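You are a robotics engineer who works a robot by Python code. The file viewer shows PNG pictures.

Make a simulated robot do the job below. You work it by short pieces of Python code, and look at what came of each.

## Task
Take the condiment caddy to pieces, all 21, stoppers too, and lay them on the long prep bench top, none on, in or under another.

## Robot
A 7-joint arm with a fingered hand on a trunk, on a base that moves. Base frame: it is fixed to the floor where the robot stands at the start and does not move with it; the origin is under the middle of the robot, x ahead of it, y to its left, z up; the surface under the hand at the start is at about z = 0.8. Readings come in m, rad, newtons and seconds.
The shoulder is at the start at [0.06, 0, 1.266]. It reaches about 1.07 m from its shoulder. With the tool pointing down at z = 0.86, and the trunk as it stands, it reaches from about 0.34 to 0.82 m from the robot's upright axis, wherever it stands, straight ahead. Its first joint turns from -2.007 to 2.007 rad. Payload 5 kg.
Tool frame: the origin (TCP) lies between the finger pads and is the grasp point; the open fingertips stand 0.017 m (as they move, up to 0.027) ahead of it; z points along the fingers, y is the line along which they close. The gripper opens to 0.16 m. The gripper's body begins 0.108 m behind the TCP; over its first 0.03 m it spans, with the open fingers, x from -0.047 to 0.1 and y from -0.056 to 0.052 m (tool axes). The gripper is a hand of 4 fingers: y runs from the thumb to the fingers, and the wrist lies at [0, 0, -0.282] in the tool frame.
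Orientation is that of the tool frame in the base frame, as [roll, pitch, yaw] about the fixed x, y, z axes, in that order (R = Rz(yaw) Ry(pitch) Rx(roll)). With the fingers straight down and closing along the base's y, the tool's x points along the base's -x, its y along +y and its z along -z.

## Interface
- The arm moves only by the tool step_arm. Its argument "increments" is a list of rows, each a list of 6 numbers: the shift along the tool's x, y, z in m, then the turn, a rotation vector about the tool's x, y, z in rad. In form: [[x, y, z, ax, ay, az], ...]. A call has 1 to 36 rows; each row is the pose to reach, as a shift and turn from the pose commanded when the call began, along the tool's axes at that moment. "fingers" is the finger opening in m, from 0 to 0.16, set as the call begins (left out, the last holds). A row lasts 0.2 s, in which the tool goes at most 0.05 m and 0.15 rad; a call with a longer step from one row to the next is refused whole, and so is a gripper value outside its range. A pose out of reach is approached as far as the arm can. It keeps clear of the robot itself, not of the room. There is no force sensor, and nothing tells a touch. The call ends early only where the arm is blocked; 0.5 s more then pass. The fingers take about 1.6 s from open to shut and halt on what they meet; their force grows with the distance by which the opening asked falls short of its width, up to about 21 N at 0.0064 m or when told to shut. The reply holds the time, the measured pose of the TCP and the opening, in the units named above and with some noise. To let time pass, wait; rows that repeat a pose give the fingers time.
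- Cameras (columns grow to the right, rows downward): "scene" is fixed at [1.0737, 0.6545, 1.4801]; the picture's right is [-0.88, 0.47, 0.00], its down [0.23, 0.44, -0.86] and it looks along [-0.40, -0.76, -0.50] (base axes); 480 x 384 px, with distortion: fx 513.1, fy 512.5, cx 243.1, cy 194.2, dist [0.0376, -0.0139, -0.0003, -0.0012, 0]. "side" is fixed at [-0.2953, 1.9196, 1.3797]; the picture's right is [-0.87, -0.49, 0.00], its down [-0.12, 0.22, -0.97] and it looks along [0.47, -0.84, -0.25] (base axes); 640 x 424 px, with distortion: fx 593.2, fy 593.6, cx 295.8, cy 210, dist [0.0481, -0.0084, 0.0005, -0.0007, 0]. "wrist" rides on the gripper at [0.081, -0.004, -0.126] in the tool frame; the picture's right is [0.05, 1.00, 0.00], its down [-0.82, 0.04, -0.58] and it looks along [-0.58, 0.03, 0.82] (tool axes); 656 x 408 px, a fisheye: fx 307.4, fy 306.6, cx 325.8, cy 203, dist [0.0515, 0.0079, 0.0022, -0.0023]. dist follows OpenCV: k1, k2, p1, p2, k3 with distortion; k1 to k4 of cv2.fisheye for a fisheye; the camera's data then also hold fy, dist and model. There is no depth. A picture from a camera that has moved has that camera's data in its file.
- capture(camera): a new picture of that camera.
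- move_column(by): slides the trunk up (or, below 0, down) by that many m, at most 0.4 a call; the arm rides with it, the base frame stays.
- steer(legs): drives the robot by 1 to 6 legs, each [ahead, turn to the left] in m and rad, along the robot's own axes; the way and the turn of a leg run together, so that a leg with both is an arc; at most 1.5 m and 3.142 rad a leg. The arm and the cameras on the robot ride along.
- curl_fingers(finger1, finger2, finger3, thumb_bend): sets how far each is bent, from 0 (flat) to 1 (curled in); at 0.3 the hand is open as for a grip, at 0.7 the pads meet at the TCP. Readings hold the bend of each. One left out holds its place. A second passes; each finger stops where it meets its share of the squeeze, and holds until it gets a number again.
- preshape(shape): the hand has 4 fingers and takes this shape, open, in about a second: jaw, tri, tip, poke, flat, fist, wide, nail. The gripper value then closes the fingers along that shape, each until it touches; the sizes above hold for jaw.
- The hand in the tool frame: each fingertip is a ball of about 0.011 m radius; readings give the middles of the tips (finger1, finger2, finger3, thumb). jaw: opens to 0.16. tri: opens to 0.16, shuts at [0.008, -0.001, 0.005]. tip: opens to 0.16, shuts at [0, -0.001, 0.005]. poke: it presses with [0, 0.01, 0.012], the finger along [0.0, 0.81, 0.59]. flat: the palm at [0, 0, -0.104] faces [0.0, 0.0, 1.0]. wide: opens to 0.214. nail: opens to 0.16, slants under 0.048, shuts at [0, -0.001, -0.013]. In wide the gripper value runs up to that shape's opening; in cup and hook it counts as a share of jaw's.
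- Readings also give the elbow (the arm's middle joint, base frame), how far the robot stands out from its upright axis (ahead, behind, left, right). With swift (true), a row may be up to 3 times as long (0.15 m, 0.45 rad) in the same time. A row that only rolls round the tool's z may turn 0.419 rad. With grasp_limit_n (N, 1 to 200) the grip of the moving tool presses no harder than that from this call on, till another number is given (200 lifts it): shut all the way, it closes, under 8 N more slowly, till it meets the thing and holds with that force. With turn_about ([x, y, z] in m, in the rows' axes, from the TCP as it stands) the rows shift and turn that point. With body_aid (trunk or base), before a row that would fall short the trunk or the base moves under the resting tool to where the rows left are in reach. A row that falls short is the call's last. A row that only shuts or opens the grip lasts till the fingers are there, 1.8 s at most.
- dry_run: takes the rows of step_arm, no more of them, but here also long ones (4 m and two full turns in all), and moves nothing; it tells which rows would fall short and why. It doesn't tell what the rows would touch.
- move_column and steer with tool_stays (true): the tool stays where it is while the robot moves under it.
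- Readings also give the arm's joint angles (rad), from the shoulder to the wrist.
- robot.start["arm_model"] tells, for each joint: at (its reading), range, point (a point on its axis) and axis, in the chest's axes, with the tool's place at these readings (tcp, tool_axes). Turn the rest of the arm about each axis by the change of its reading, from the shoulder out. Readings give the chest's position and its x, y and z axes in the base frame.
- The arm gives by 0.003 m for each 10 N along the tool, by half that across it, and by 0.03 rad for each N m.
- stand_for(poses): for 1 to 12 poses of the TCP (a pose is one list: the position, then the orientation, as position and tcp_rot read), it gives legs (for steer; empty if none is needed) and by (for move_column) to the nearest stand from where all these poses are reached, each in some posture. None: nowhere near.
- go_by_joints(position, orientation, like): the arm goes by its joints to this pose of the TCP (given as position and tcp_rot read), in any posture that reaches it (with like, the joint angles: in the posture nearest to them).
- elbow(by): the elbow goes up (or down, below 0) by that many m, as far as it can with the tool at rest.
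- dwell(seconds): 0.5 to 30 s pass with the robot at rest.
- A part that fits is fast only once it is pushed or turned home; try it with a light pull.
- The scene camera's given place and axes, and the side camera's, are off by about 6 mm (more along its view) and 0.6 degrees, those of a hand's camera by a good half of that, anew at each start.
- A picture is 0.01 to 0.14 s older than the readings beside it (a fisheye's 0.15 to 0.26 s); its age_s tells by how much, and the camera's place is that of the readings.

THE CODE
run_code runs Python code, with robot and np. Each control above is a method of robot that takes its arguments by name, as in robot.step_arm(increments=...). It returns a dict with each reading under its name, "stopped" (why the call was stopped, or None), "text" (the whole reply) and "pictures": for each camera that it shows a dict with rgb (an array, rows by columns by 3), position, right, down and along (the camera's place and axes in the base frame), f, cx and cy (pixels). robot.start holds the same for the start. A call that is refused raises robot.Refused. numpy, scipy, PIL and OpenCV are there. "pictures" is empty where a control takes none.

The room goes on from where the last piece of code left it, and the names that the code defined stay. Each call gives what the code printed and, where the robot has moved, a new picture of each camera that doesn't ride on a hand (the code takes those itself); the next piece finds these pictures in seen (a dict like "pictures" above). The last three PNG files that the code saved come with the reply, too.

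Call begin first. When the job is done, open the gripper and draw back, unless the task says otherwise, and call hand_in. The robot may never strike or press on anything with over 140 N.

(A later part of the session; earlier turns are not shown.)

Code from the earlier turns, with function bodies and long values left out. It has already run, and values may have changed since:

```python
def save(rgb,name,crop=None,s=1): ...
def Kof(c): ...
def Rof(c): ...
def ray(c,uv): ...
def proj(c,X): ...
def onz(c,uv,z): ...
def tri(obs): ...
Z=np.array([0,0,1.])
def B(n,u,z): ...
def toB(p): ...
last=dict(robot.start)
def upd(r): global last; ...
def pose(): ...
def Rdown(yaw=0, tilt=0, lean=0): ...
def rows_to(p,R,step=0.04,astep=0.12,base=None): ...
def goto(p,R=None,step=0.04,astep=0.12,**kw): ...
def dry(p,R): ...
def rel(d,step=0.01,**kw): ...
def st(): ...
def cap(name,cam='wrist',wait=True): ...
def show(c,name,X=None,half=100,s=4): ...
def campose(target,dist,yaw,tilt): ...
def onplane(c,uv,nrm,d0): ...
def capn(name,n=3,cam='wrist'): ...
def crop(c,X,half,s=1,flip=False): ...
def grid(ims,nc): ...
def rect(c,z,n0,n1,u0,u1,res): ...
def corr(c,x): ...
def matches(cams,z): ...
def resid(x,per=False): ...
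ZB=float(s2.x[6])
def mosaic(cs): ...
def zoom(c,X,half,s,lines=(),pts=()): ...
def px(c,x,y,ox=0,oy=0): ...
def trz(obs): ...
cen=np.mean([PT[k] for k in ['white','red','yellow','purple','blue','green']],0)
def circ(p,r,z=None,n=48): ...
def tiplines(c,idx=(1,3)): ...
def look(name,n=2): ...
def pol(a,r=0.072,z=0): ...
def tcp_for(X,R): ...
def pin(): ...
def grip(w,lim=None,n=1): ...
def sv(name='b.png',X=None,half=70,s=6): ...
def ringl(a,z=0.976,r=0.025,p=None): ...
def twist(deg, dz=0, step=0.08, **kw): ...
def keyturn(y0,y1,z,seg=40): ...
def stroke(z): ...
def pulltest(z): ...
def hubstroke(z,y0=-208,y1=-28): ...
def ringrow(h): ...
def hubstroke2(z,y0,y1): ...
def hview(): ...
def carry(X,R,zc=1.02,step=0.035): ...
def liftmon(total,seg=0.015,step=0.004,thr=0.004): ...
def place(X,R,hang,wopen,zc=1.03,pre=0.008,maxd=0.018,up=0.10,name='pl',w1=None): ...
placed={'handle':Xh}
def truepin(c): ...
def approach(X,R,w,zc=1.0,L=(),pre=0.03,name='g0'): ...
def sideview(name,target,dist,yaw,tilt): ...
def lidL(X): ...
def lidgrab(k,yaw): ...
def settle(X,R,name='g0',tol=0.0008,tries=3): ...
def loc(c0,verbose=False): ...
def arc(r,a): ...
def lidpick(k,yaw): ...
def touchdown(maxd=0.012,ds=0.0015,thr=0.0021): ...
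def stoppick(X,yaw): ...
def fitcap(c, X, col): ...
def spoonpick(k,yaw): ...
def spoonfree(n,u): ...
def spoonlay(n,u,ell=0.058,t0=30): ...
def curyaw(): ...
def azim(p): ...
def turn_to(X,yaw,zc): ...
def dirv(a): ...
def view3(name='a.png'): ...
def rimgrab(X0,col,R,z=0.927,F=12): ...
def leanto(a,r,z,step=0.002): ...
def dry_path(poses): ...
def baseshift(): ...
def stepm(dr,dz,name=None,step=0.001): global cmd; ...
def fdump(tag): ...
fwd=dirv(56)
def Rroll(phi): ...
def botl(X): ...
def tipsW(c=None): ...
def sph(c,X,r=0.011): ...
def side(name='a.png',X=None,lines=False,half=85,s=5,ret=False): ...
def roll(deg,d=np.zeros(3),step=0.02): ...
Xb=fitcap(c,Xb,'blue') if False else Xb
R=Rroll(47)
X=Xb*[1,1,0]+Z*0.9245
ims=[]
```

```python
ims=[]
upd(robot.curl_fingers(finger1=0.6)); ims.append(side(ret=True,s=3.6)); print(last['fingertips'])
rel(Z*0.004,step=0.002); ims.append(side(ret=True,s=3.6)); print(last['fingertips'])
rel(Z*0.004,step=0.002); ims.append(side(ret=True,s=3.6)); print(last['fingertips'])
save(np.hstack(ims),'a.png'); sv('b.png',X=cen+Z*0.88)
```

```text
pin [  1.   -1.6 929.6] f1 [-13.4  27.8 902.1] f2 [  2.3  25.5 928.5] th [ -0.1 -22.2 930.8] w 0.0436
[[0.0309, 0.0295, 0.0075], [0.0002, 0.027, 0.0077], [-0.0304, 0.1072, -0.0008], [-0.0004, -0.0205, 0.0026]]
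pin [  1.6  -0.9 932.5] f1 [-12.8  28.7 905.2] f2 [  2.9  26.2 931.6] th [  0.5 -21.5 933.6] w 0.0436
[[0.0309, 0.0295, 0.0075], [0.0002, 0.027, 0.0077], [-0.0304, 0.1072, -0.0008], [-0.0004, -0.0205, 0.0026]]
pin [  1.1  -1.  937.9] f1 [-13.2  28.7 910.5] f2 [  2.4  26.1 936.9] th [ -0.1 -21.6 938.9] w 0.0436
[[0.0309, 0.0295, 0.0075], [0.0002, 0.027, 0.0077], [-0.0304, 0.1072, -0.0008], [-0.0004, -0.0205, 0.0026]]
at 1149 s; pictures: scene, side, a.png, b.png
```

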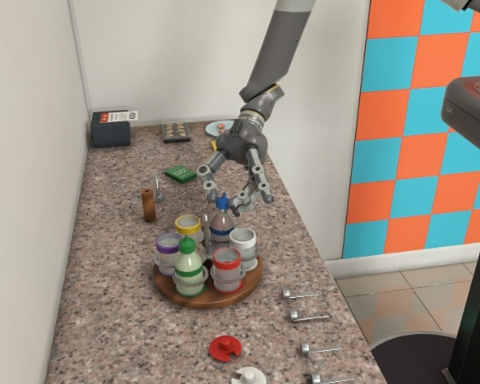

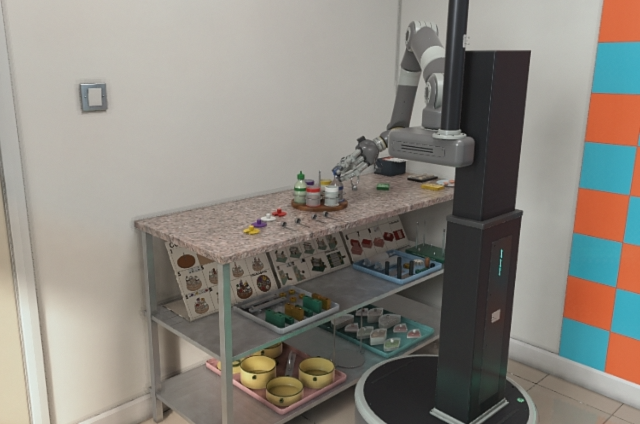

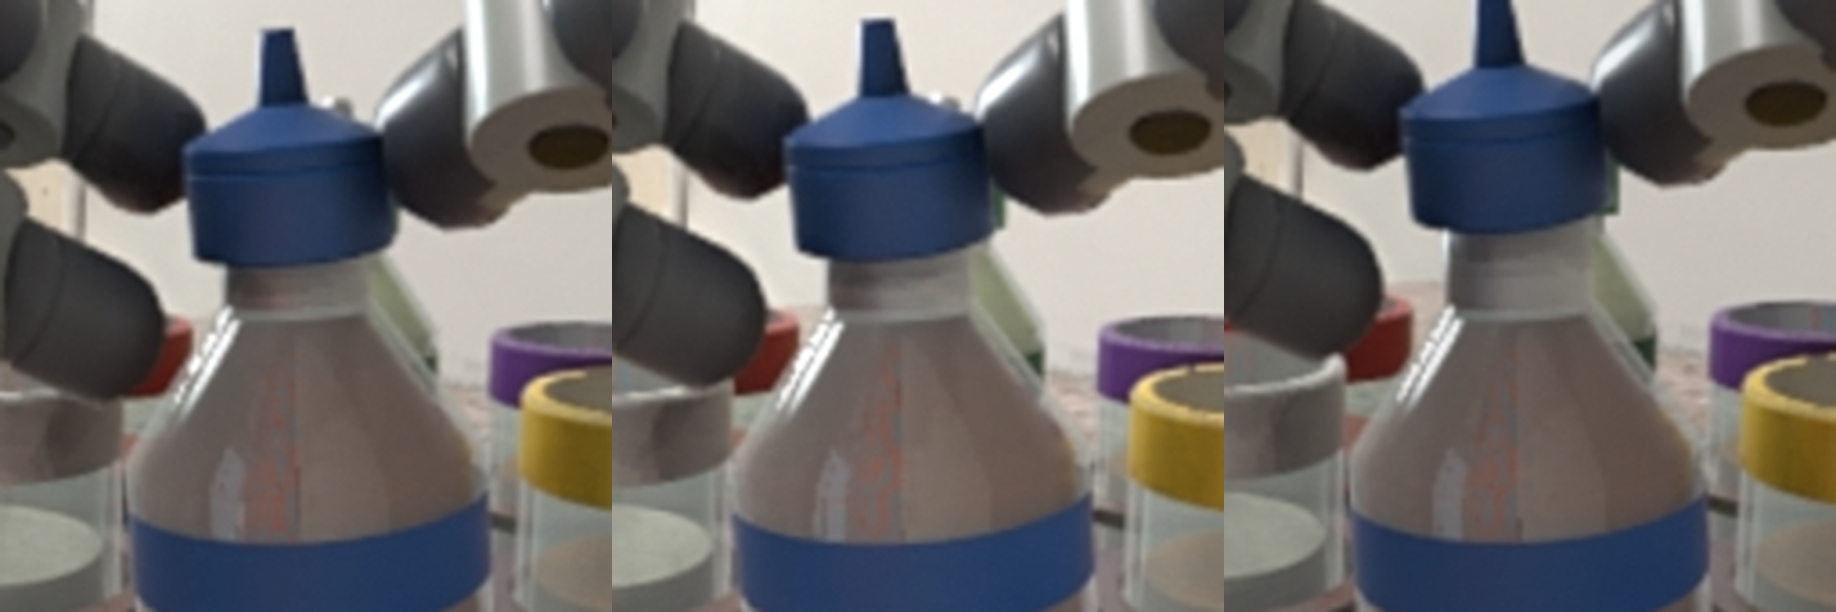

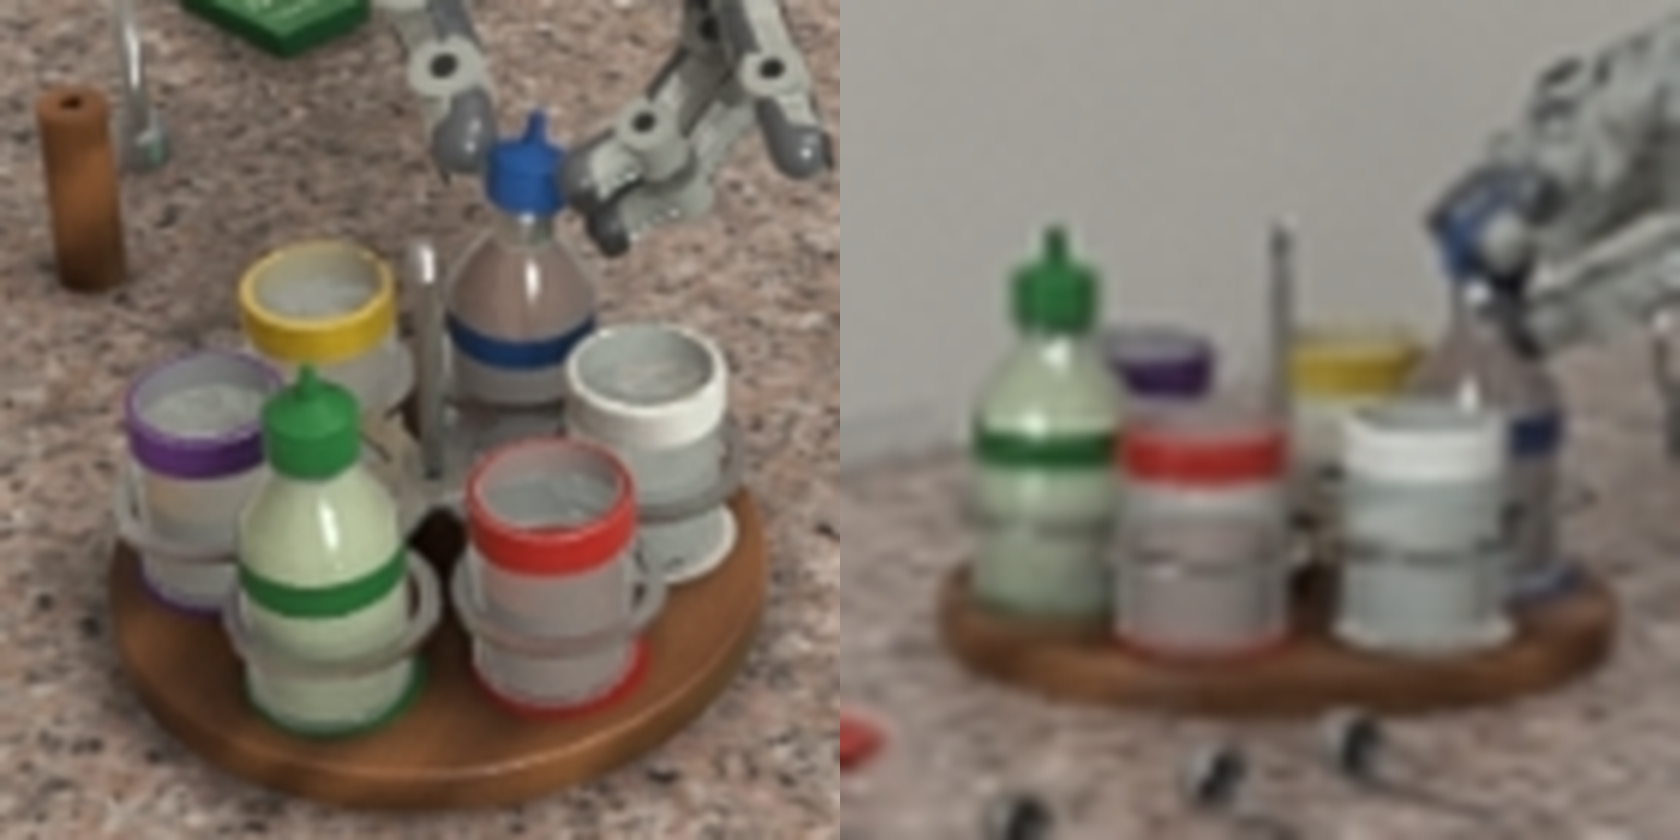

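```python
rel(Z*0.010,step=0.003); a=side(ret=True,s=3.6)
rel(Z*0.035,step=0.01)
upd(robot.curl_fingers(finger1=0.0,finger3=0.0)); upd(robot.dwell(seconds=1)); print(last['bend'],last['fingertips'])
def curphi(): 
    Rr=pose()[1]; return np.rad2deg(np.arctan2(Rr[:,2]@fwd,-Rr[2,2]))
print(curphi())
c=look('s0'); b=np.ascontiguousarray(zoom(c,pin(),85,3.6)[::-1,::-1])
R=Rroll(25); XS=B(0.575,0.06,0)
goto(tcp_for(XS+Z*0.98,pose()[1]),pose()[1],step=0.025); goto(tcp_for(XS+Z*0.93,R),R,step=0.02,astep=0.08); goto(tcp_for(XS+Z*0.86,R),R,step=0.02)
c=look('s0'); d=np.ascontiguousarray(zoom(c,pin(),85,3.6)[::-1,::-1]); save(np.hstack([a,b,d]),'a.png'); sv('b.png',X=pin(),half=40,s=10); print(toB(truepin(c)),[toB(t) for t in tipsW(c)])
```

```text
pin [  1.3  -2.3 948. ] f1 [-13.   27.3 920.7] f2 [  2.6  24.7 947.1] th [  0.2 -22.9 949.1] w 0.0436
[0.42, 0.61, 0.0, 0.65] [[0.0305, 0.0651, 0.0085], [0.0002, 0.027, 0.0077], [-0.0307, 0.1251, -0.015], [-0.0004, -0.0205, 0.0026]]
59.935228919752355
[0.5752 0.0593 0.8586] [array([0.5059, 0.0731, 0.845 ]), array([0.553 , 0.0748, 0.8571]), array([0.4819, 0.143 , 0.8944]), array([0.5921, 0.0475, 0.8601])]
at 1159 s; pictures: scene, side, a.png, b.png
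```

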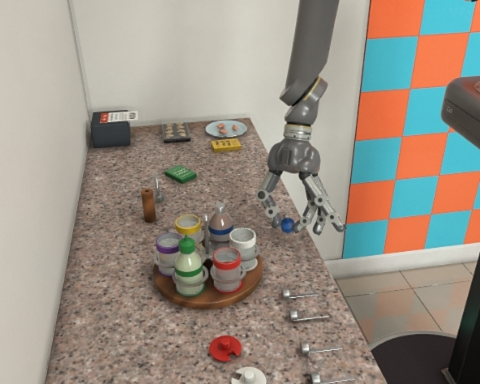

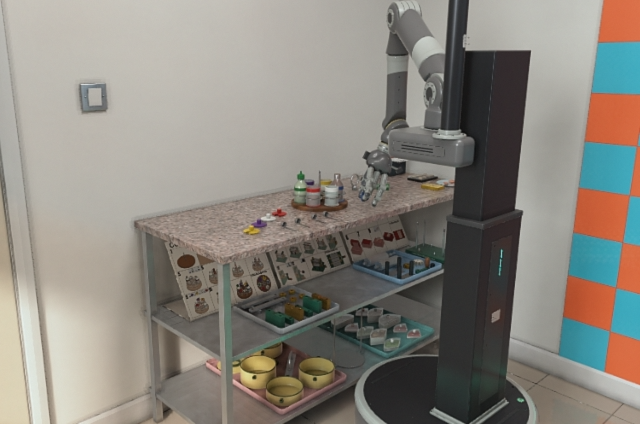

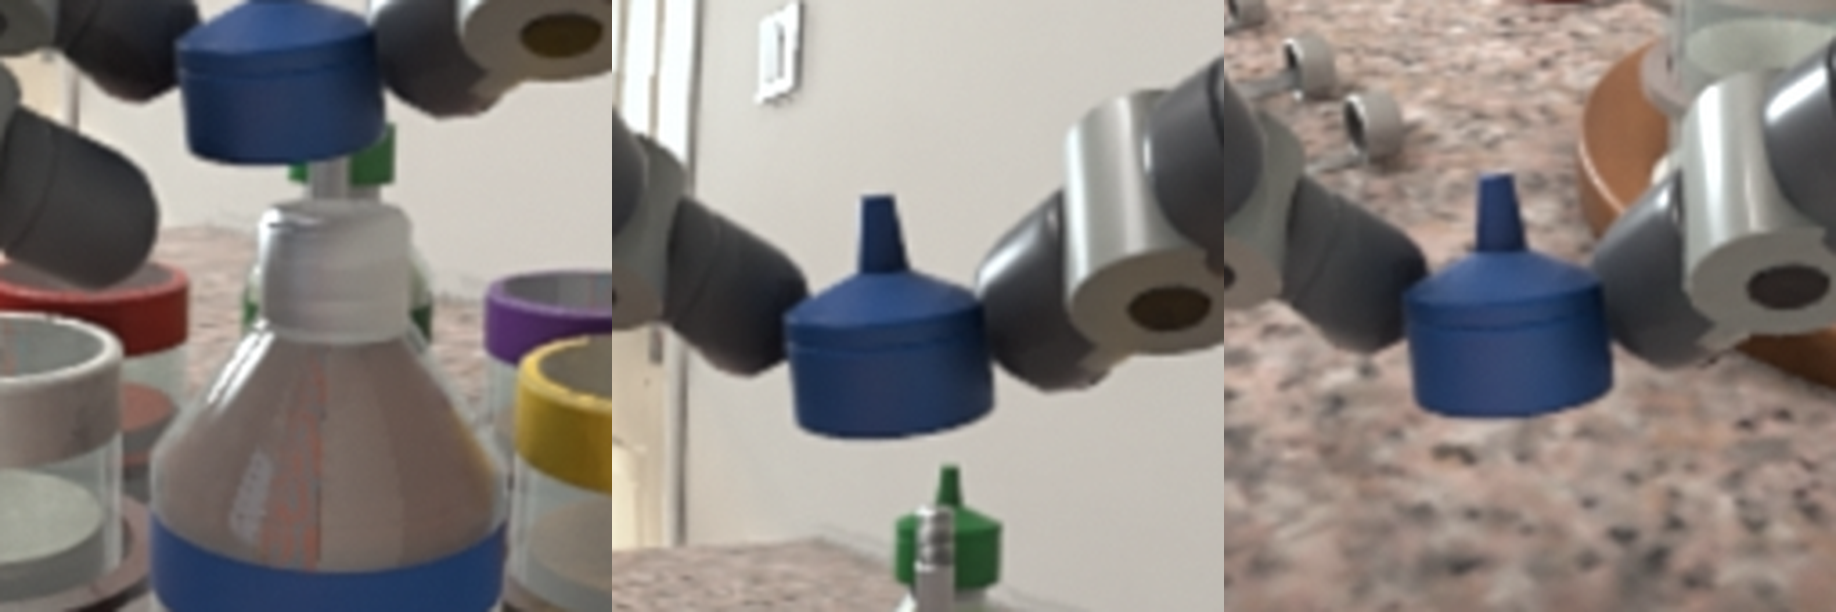

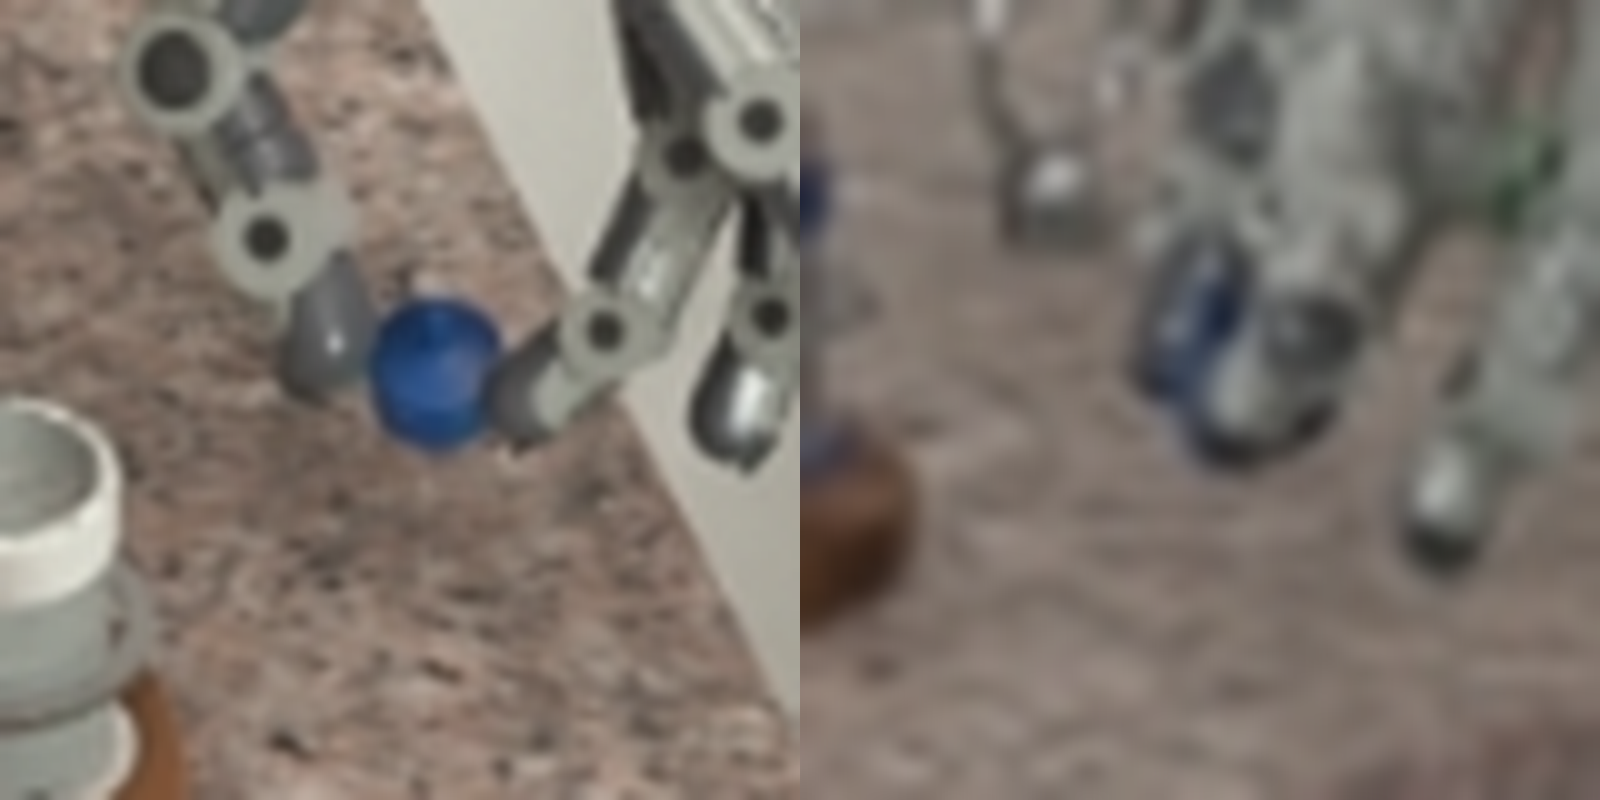

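```python
for k in range(8):
    upd(robot.curl_fingers(finger1=0.0))
    if last['bend'][0]<0.05: break
print(k,last['bend'],last['fingertips'])
R=Rroll(43)
goto(tcp_for(XS+Z*0.85,R),R,step=0.01,astep=0.08); print([toB(t) for t in tipsW()])
goto(tcp_for(XS+Z*(ZB+0.027),R),R,step=0.008)
lag=touchdown(0.012); print(lag)
c=look('s0'); a=np.ascontiguousarray(zoom(c,pin(),85,3.6)[::-1,::-1]); save(a,'a.png'); sv('b.png',X=pin(),half=40,s=10); print(toB(truepin(c)),[toB(t) for t in tipsW(c)])
```

```text
3 [0.01, 0.61, 0.0, 0.65] [[0.0297, 0.1229, -0.0138], [0.0002, 0.027, 0.0077], [-0.0302, 0.1276, -0.0181], [-0.0004, -0.0205, 0.0026]]
  miss [-0.002   0.0001 -0.0022] 0.003
[array([0.4546, 0.0967, 0.8485]), array([0.555 , 0.0758, 0.851 ]), array([0.4735, 0.1327, 0.8937]), array([0.5937, 0.0478, 0.8536])]
lag mm [0.0, 0.5, -0.1, 0.5, 0.3, 0.5, 0.6, 0.1, 1.7] pinch z 0.0154
0
[0.575  0.0614 0.8201] [array([0.453 , 0.0992, 0.8149]), array([0.5532, 0.0775, 0.8185]), array([0.4717, 0.1352, 0.8602]), array([0.5916, 0.0492, 0.8217])]
at 1170 s; pictures: scene, side, a.png, b.png
```

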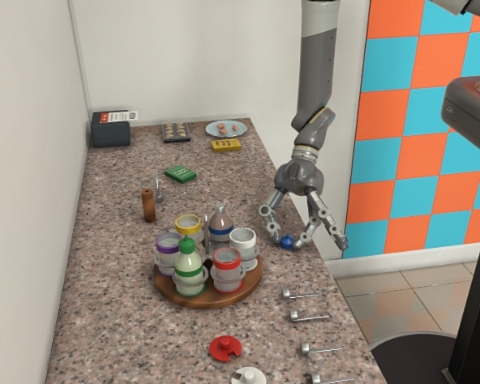

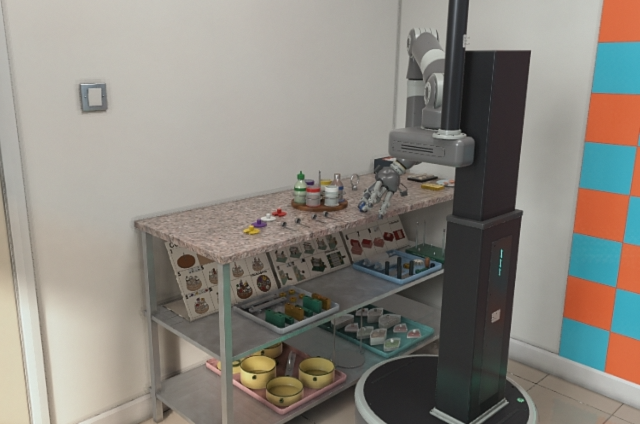

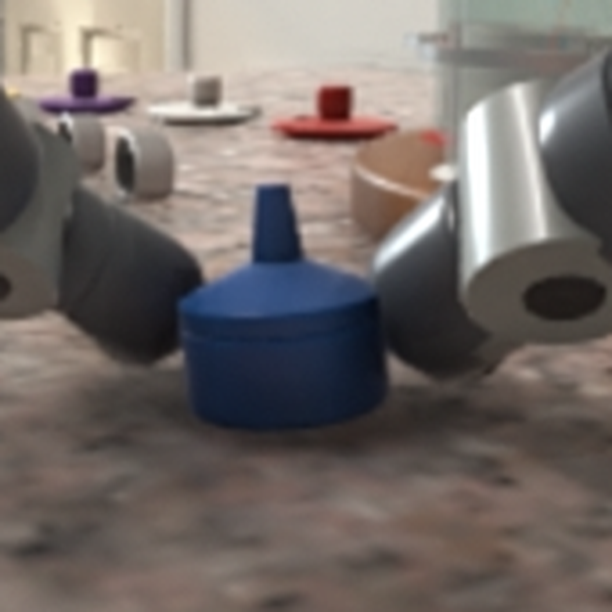

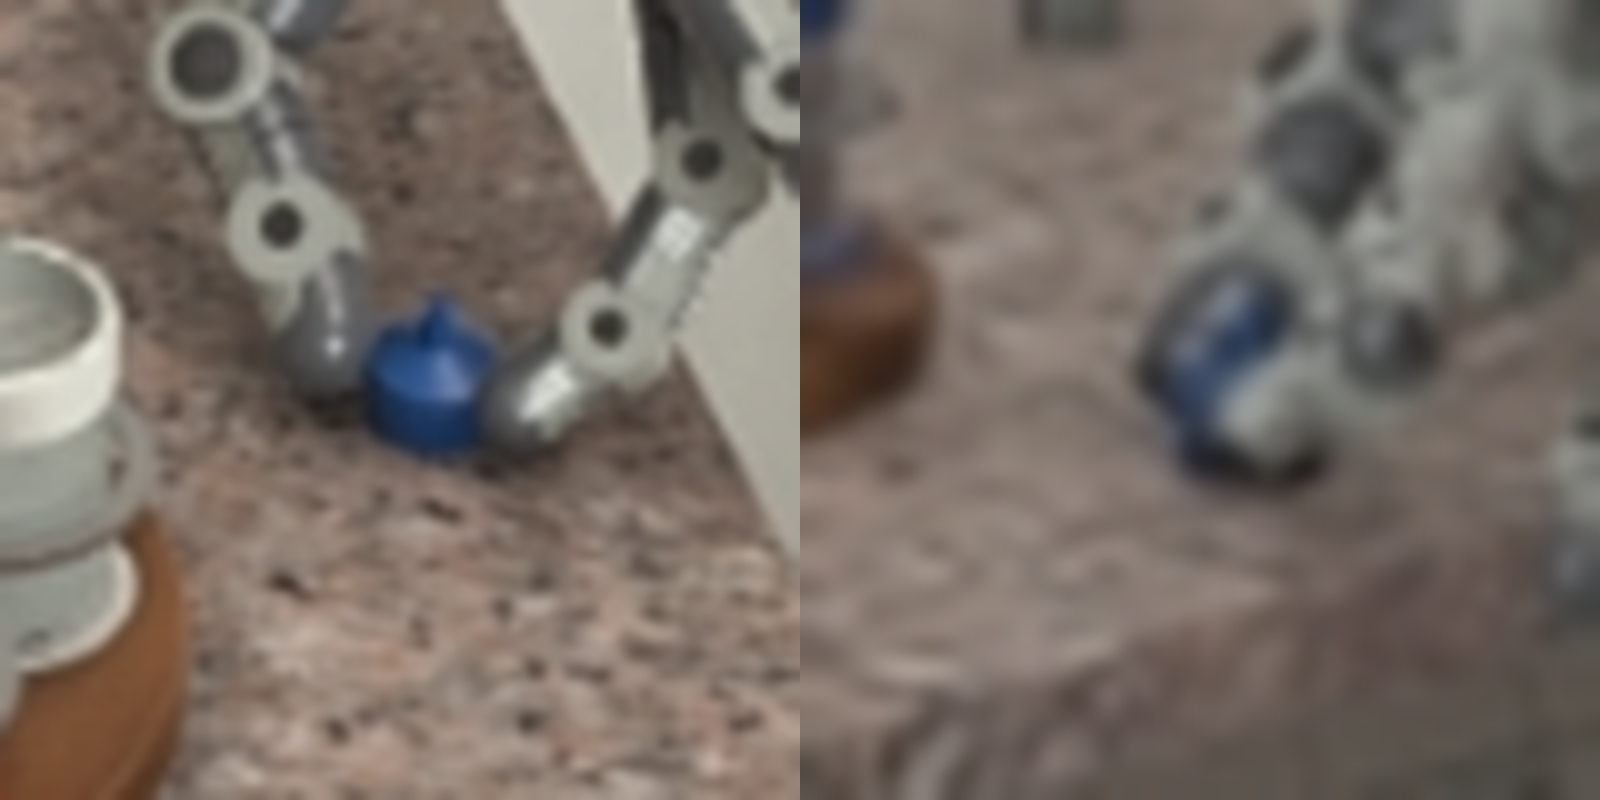

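```python
rel(Z*0.0005); grip(0.031,None,3); grip(0.042,200,2)
c=look('s0'); a=np.ascontiguousarray(zoom(c,pin(),85,3.6)[::-1,::-1])
rel(Z*0.03,step=0.01); R0=Rdown(56,0,-2.3); goto(tcp_for(XS+Z*0.96,Rroll(20)),Rroll(20),step=0.02,astep=0.08); goto(tcp_for(XS+Z*1.0,R0),R0,step=0.02,astep=0.08)
c=look('s0'); b=zoom(c,XS+Z*0.81,85,3.6); save(np.hstack([a,b]),'a.png'); placed['stopper_blue']=XS; st(); print(placed.keys())
```

```text
t 1178.1 B [0.5764 0.0603 1.0049] w 0.042 bend [0.04, 0.59, 0.01, 0.59] q [-0.276, 0.473, -0.562, 2.197, -2.499, -0.724, 0.157]
dict_keys(['handle', 'sleeve', 'lid_red', 'lid_white', 'lid_purple', 'lid_yellow', 'spoon1', 'spoon2', 'spoon3', 'spoon4', 'stopper_blue'])
at 1178 s; pictures: scene, side, a.png
```

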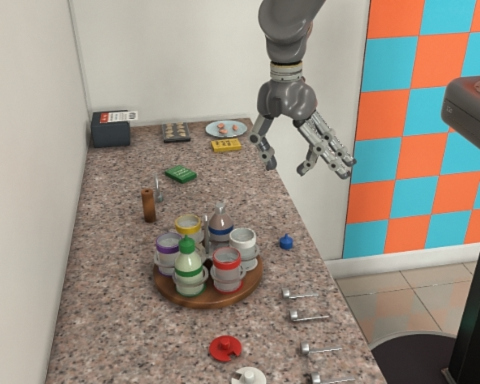

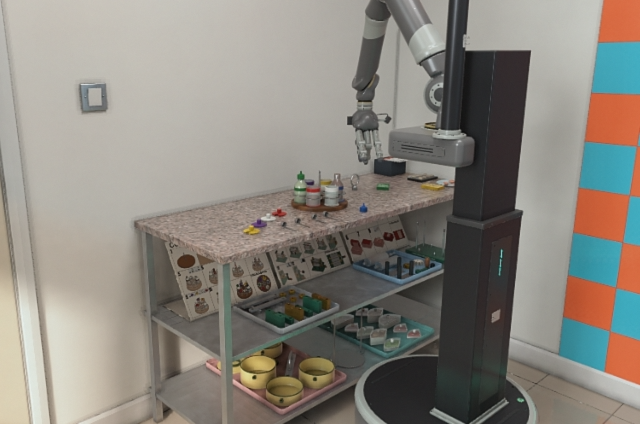

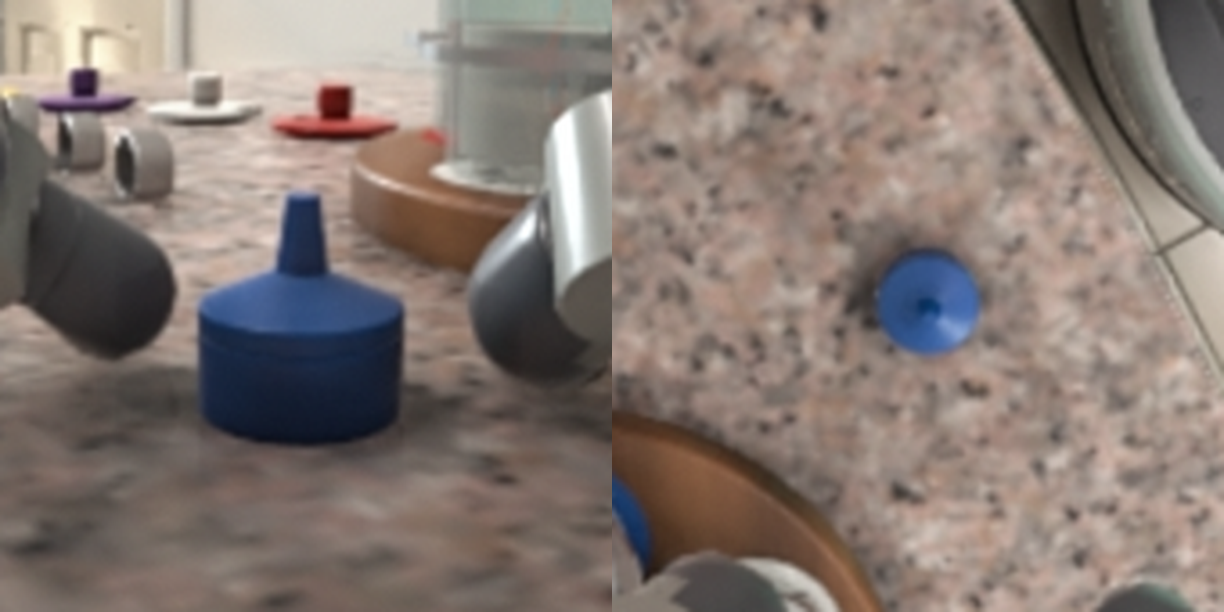

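```python
R0=Rdown(56,0,-2.3)
goto(tcp_for(Xb*[1,1,0]+Z*1.0,R0),R0); grip(0.040,200,1); goto(tcp_for(Xb*[1,1,0]+Z*0.955,R0),R0,step=0.02)
c=look('s1'); save(zoom(c,Xb*[1,1,0]+Z*0.91,60,7,[circ(Xb,0.0105,0.921),circ(Xb,0.0255,0.875)]),'a.png'); print(c['_z'])
```

```text
(259, 85, 7)
at 1182 s; pictures: scene, side, a.png
```

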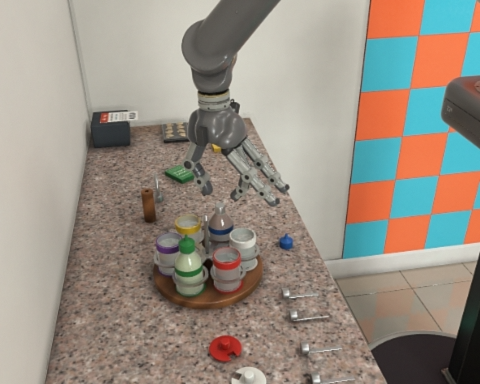

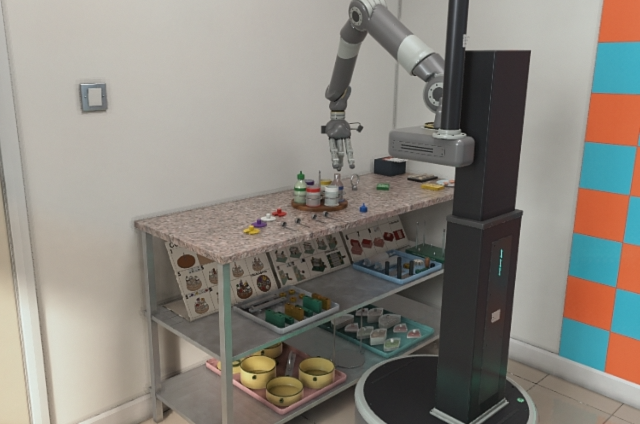

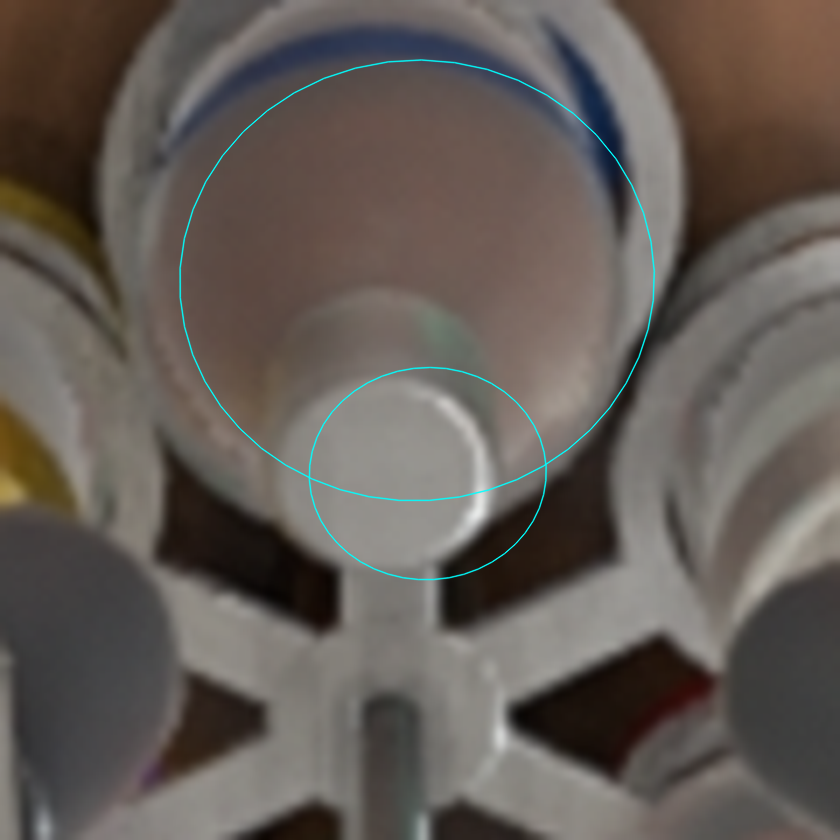

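```python
def zpt(c,x,y,z):
    x0,y0,s=c['_z']; return onz(c,np.array([(x+0.5)/s-0.5+x0,(y+0.5)/s-0.5+y0]),z)
Xn=np.array(zpt(c,384,474,0.921)).reshape(3); print(toB(Xn))
X=Xn*[1,1,0]+Z*0.9155
goto(tcp_for(X+Z*0.014,R0),R0,step=0.015); c=settle(X+Z*0.014,R0,tries=1); rel(X-truepin(c),step=0.005); c=settle(X,R0,tries=3,tol=0.0012)
a=zoom(c,pin(),90,3.3); grip(0.0,10,5); print(last['gripper_width'],last['fingertips'])
ok=liftmon(0.045); c=look('s0'); save(np.hstack([a,zoom(c,pin(),90,3.3)]),'a.png'); sv('b.png',X=cen+Z*0.89)
```

```text
[0.714  0.0583 0.921 ]
settled err mm [1.5049 0.7939 2.5367]
settled err mm [0.0817 0.4986 0.2809]
0.0168 [[0.0304, 0.0975, 0.0027], [0.0006, 0.0175, 0.0064], [-0.0304, 0.1063, -0.0005], [0.0001, -0.02, 0.0038]]
[(-0.5, 0.0168), (-1.1, 0.0168), (-0.3, 0.0168)]
at 1192 s; pictures: scene, side, a.png, b.png
```

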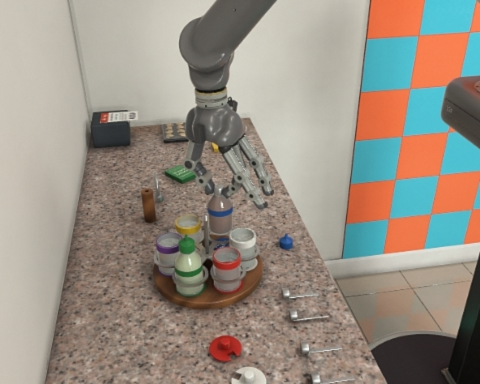

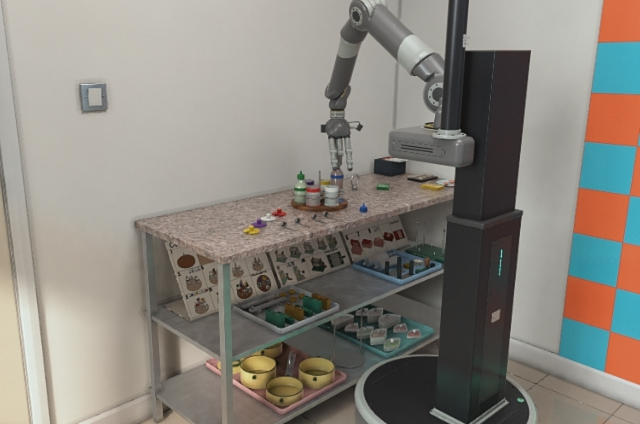

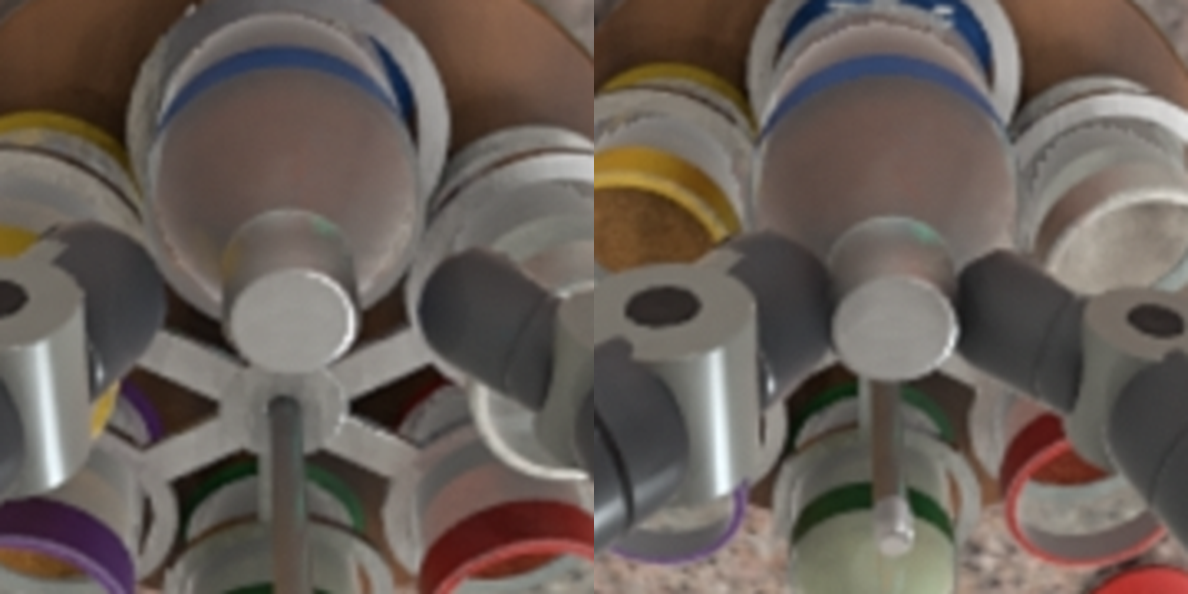

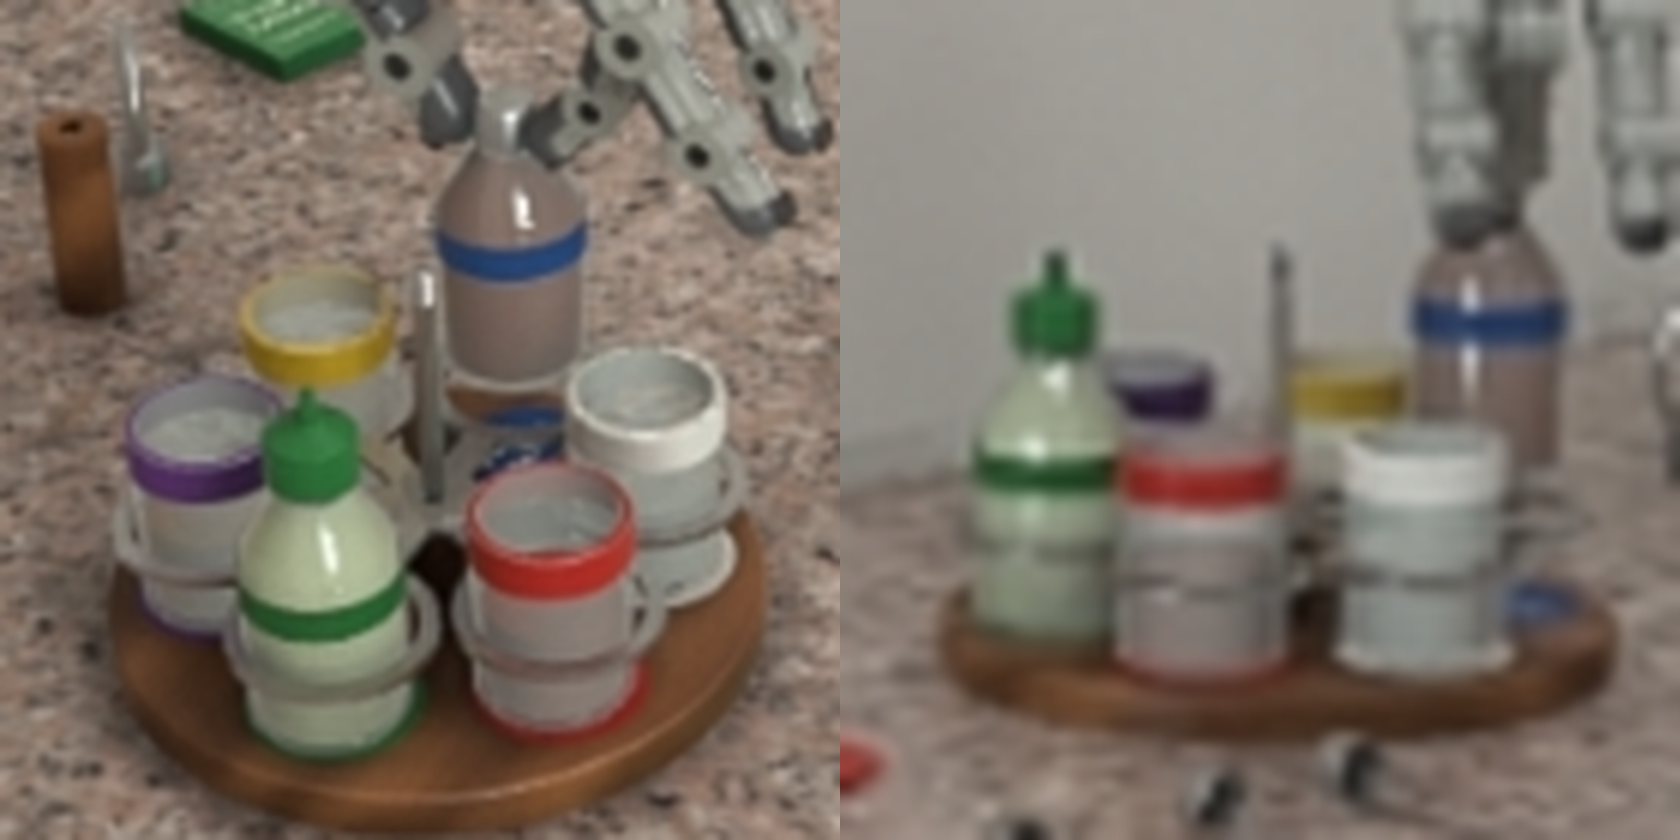

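```python
X=arc(0.76,40); R=Rdown(85,0,-2.3)
print(dry(tcp_for(X+Z*1.065,R),R)[:60]); print(dry(tcp_for(X+Z*0.895,R),R)[:60])
Rr=pose()[1]; goto(tcp_for(pin()*[1,1,0]+Z*1.065,Rr),Rr,step=0.02)
goto(tcp_for(X+Z*1.065,R),R,step=0.025); print(last['gripper_width']); st()
ok=place(X,R,0.0985,0.042,zc=1.06,up=0.07); print(ok)
if ok: placed['bottle_blue']=X
```

```text
every row is in reach
fingertips at the last pose, as now be
every row is in reach
fingertips at the last pose, as now be
  miss [ 0.0034  0.0005 -0.0003] 0.005
0.0168
t 1199.7 B [0.689  0.638  1.0703] w 0.0168 bend [0.27, 0.66, 0.16, 0.65] q [-0.885, 0.972, -0.295, 0.979, -2.421, -1.492, 1.127]
  miss [-0.0048  0.0003  0.0013] 0.008
lag mm [0.0, 0.0, 0.2, -0.3, 0.3, -0.3, -0.1, 0.5, 0.2, 1.0, 2.3] pinch z 0.0943
True
at 1213 s; pictures: scene, side, a.png
```

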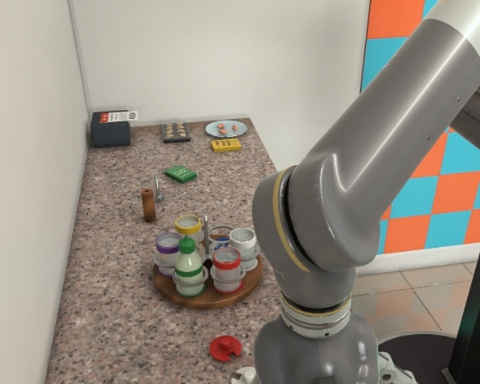

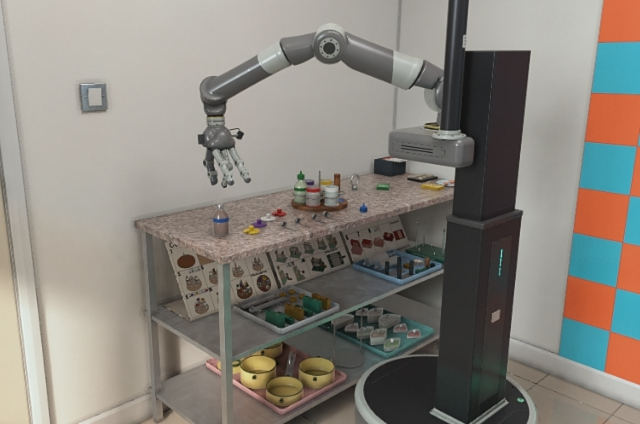

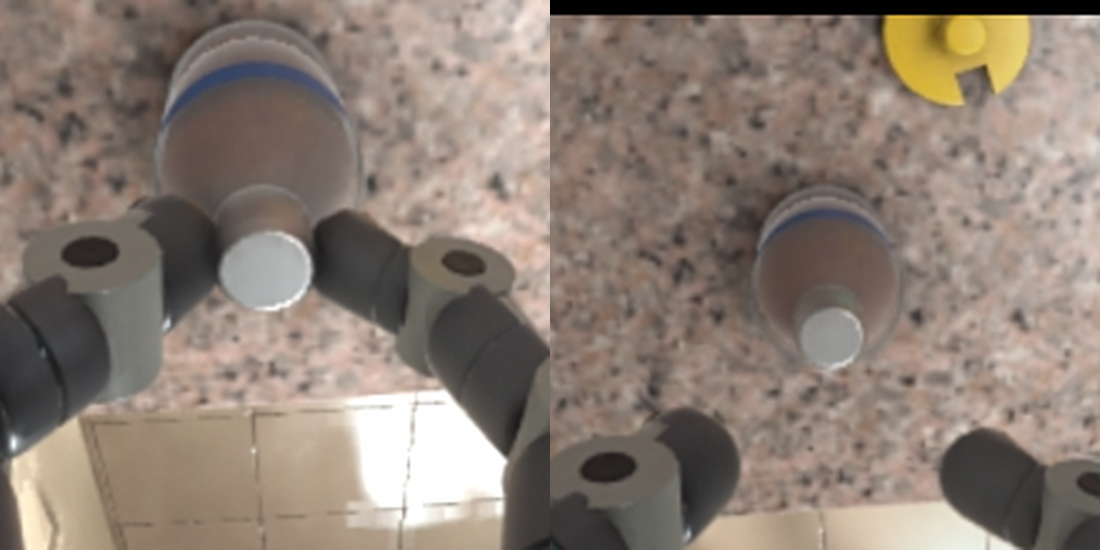

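```python
R0=Rdown(56,0,-2.3); Xg=pol(56,0.072,0.0)
carry(Xg,R0,1.05); grip(0.044,200,1); goto(tcp_for(Xg+Z*0.975,R0),R0,step=0.02)
c=look('s1'); Xg=fitcap(c,Xg,'green'); print(toB(Xg))
a=zoom(c,pin()-Z*0.05,110,3,[circ(Xg,0.0027,0.9415),circ(Xg,0.0145,0.9255)])
X=Xg*[1,1,0]+Z*0.917
goto(tcp_for(X+Z*0.02,R0),R0,step=0.015); c=settle(X+Z*0.02,R0,tries=1); rel(X-truepin(c),step=0.005); c=settle(X,R0,tries=3,tol=0.0012)
grip(0.0,10,5); print(last['gripper_width'],last['fingertips'])
ok=liftmon(0.045); c=look('s0'); save(np.hstack([a,zoom(c,pin(),110,3)]),'a.png'); sv('b.png',X=cen+Z*0.89)
```

```text
[0.7923 0.1804 0.    ]
settled err mm [-0.1839 -1.467   0.0294]
settled err mm [-0.6113 -2.5404  0.4529]
0.0266 [[0.0298, 0.0957, 0.0043], [0.0001, 0.022, 0.006], [-0.0305, 0.0977, 0.0042], [-0.0001, -0.0251, 0.0037]]
[(-1.0, 0.026), (-0.7, 0.026), (-0.4, 0.026)]
at 1232 s; pictures: scene, side, a.png, b.png
```

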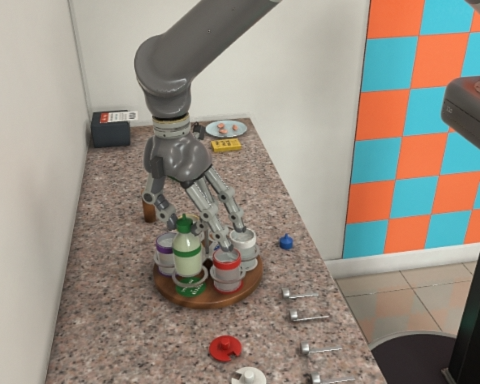

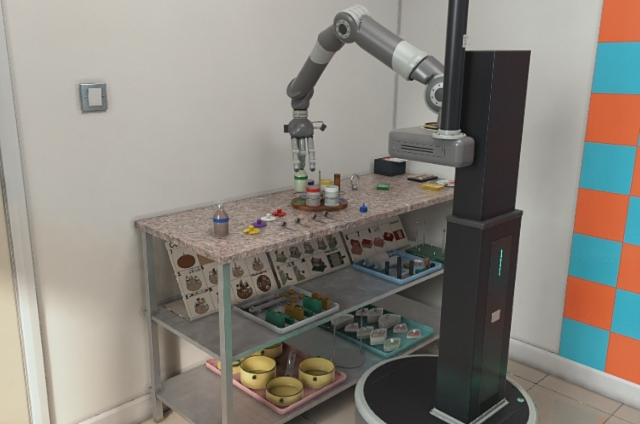

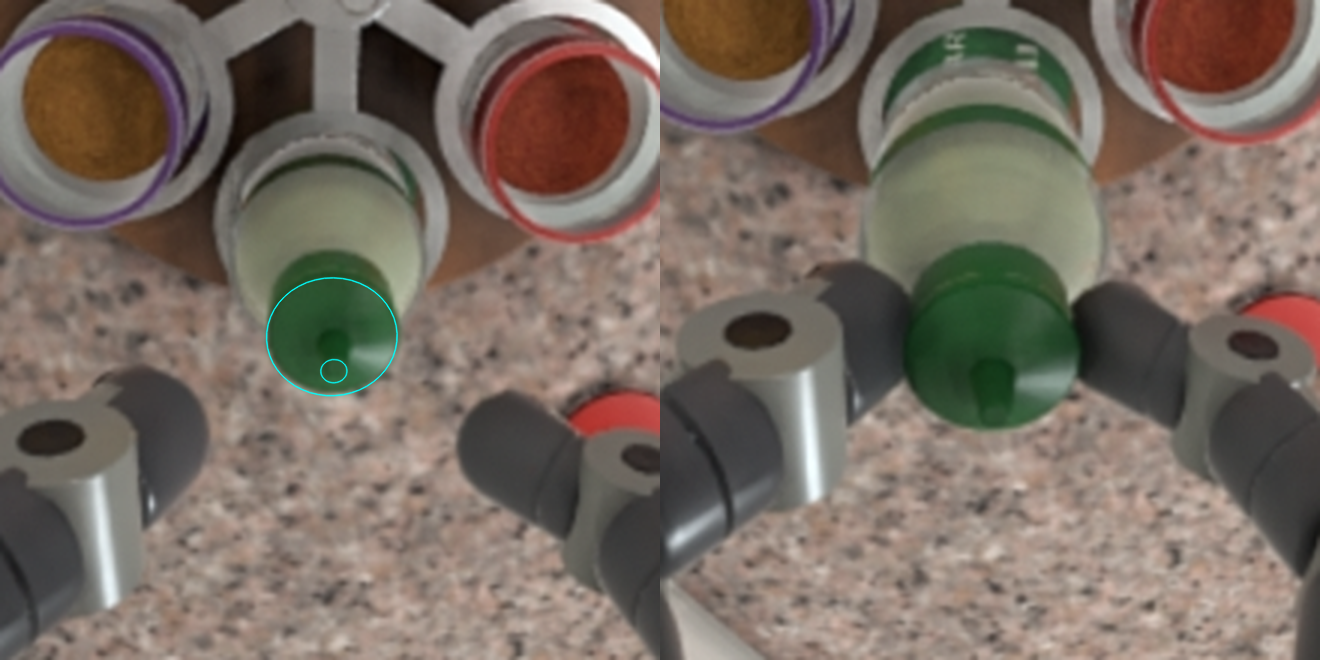

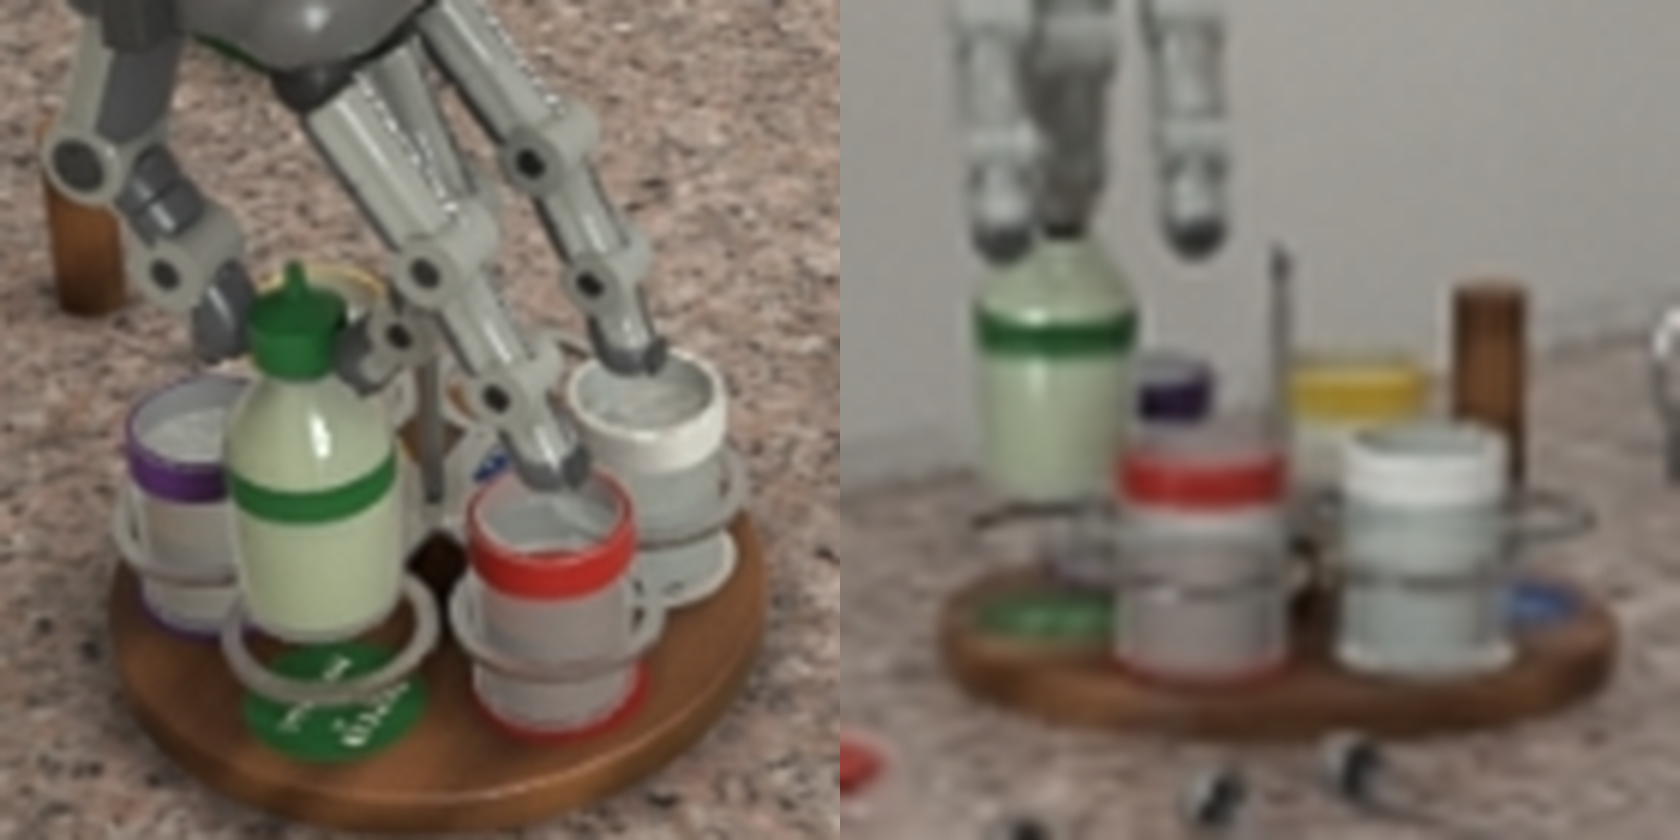

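```python
goto(tcp_for(pin()*[1,1,0]+Z*1.06,R0),R0,step=0.015)
XR=pol(-124,0.072,0.0)
goto(tcp_for(XR+Z*1.06,R0),R0,step=0.015); goto(tcp_for(XR+Z*1.0,R0),R0,step=0.015)
c=look('s0'); tp=truepin(c); print(toB(tp),toB(XR))
save(zoom(c,XR+Z*0.87,80,5.5,[circ(XR,0.0275,0.850),circ(XR,0.034,0.850),circ(tp,0.0245,tp[2]-0.098)]),'a.png'); sv('b.png',X=cen+Z*0.89)
```

```text
[0.7093 0.0595 1.0015] [0.7098 0.059  0.    ]
at 1240 s; pictures: scene, side, a.png, b.png
```

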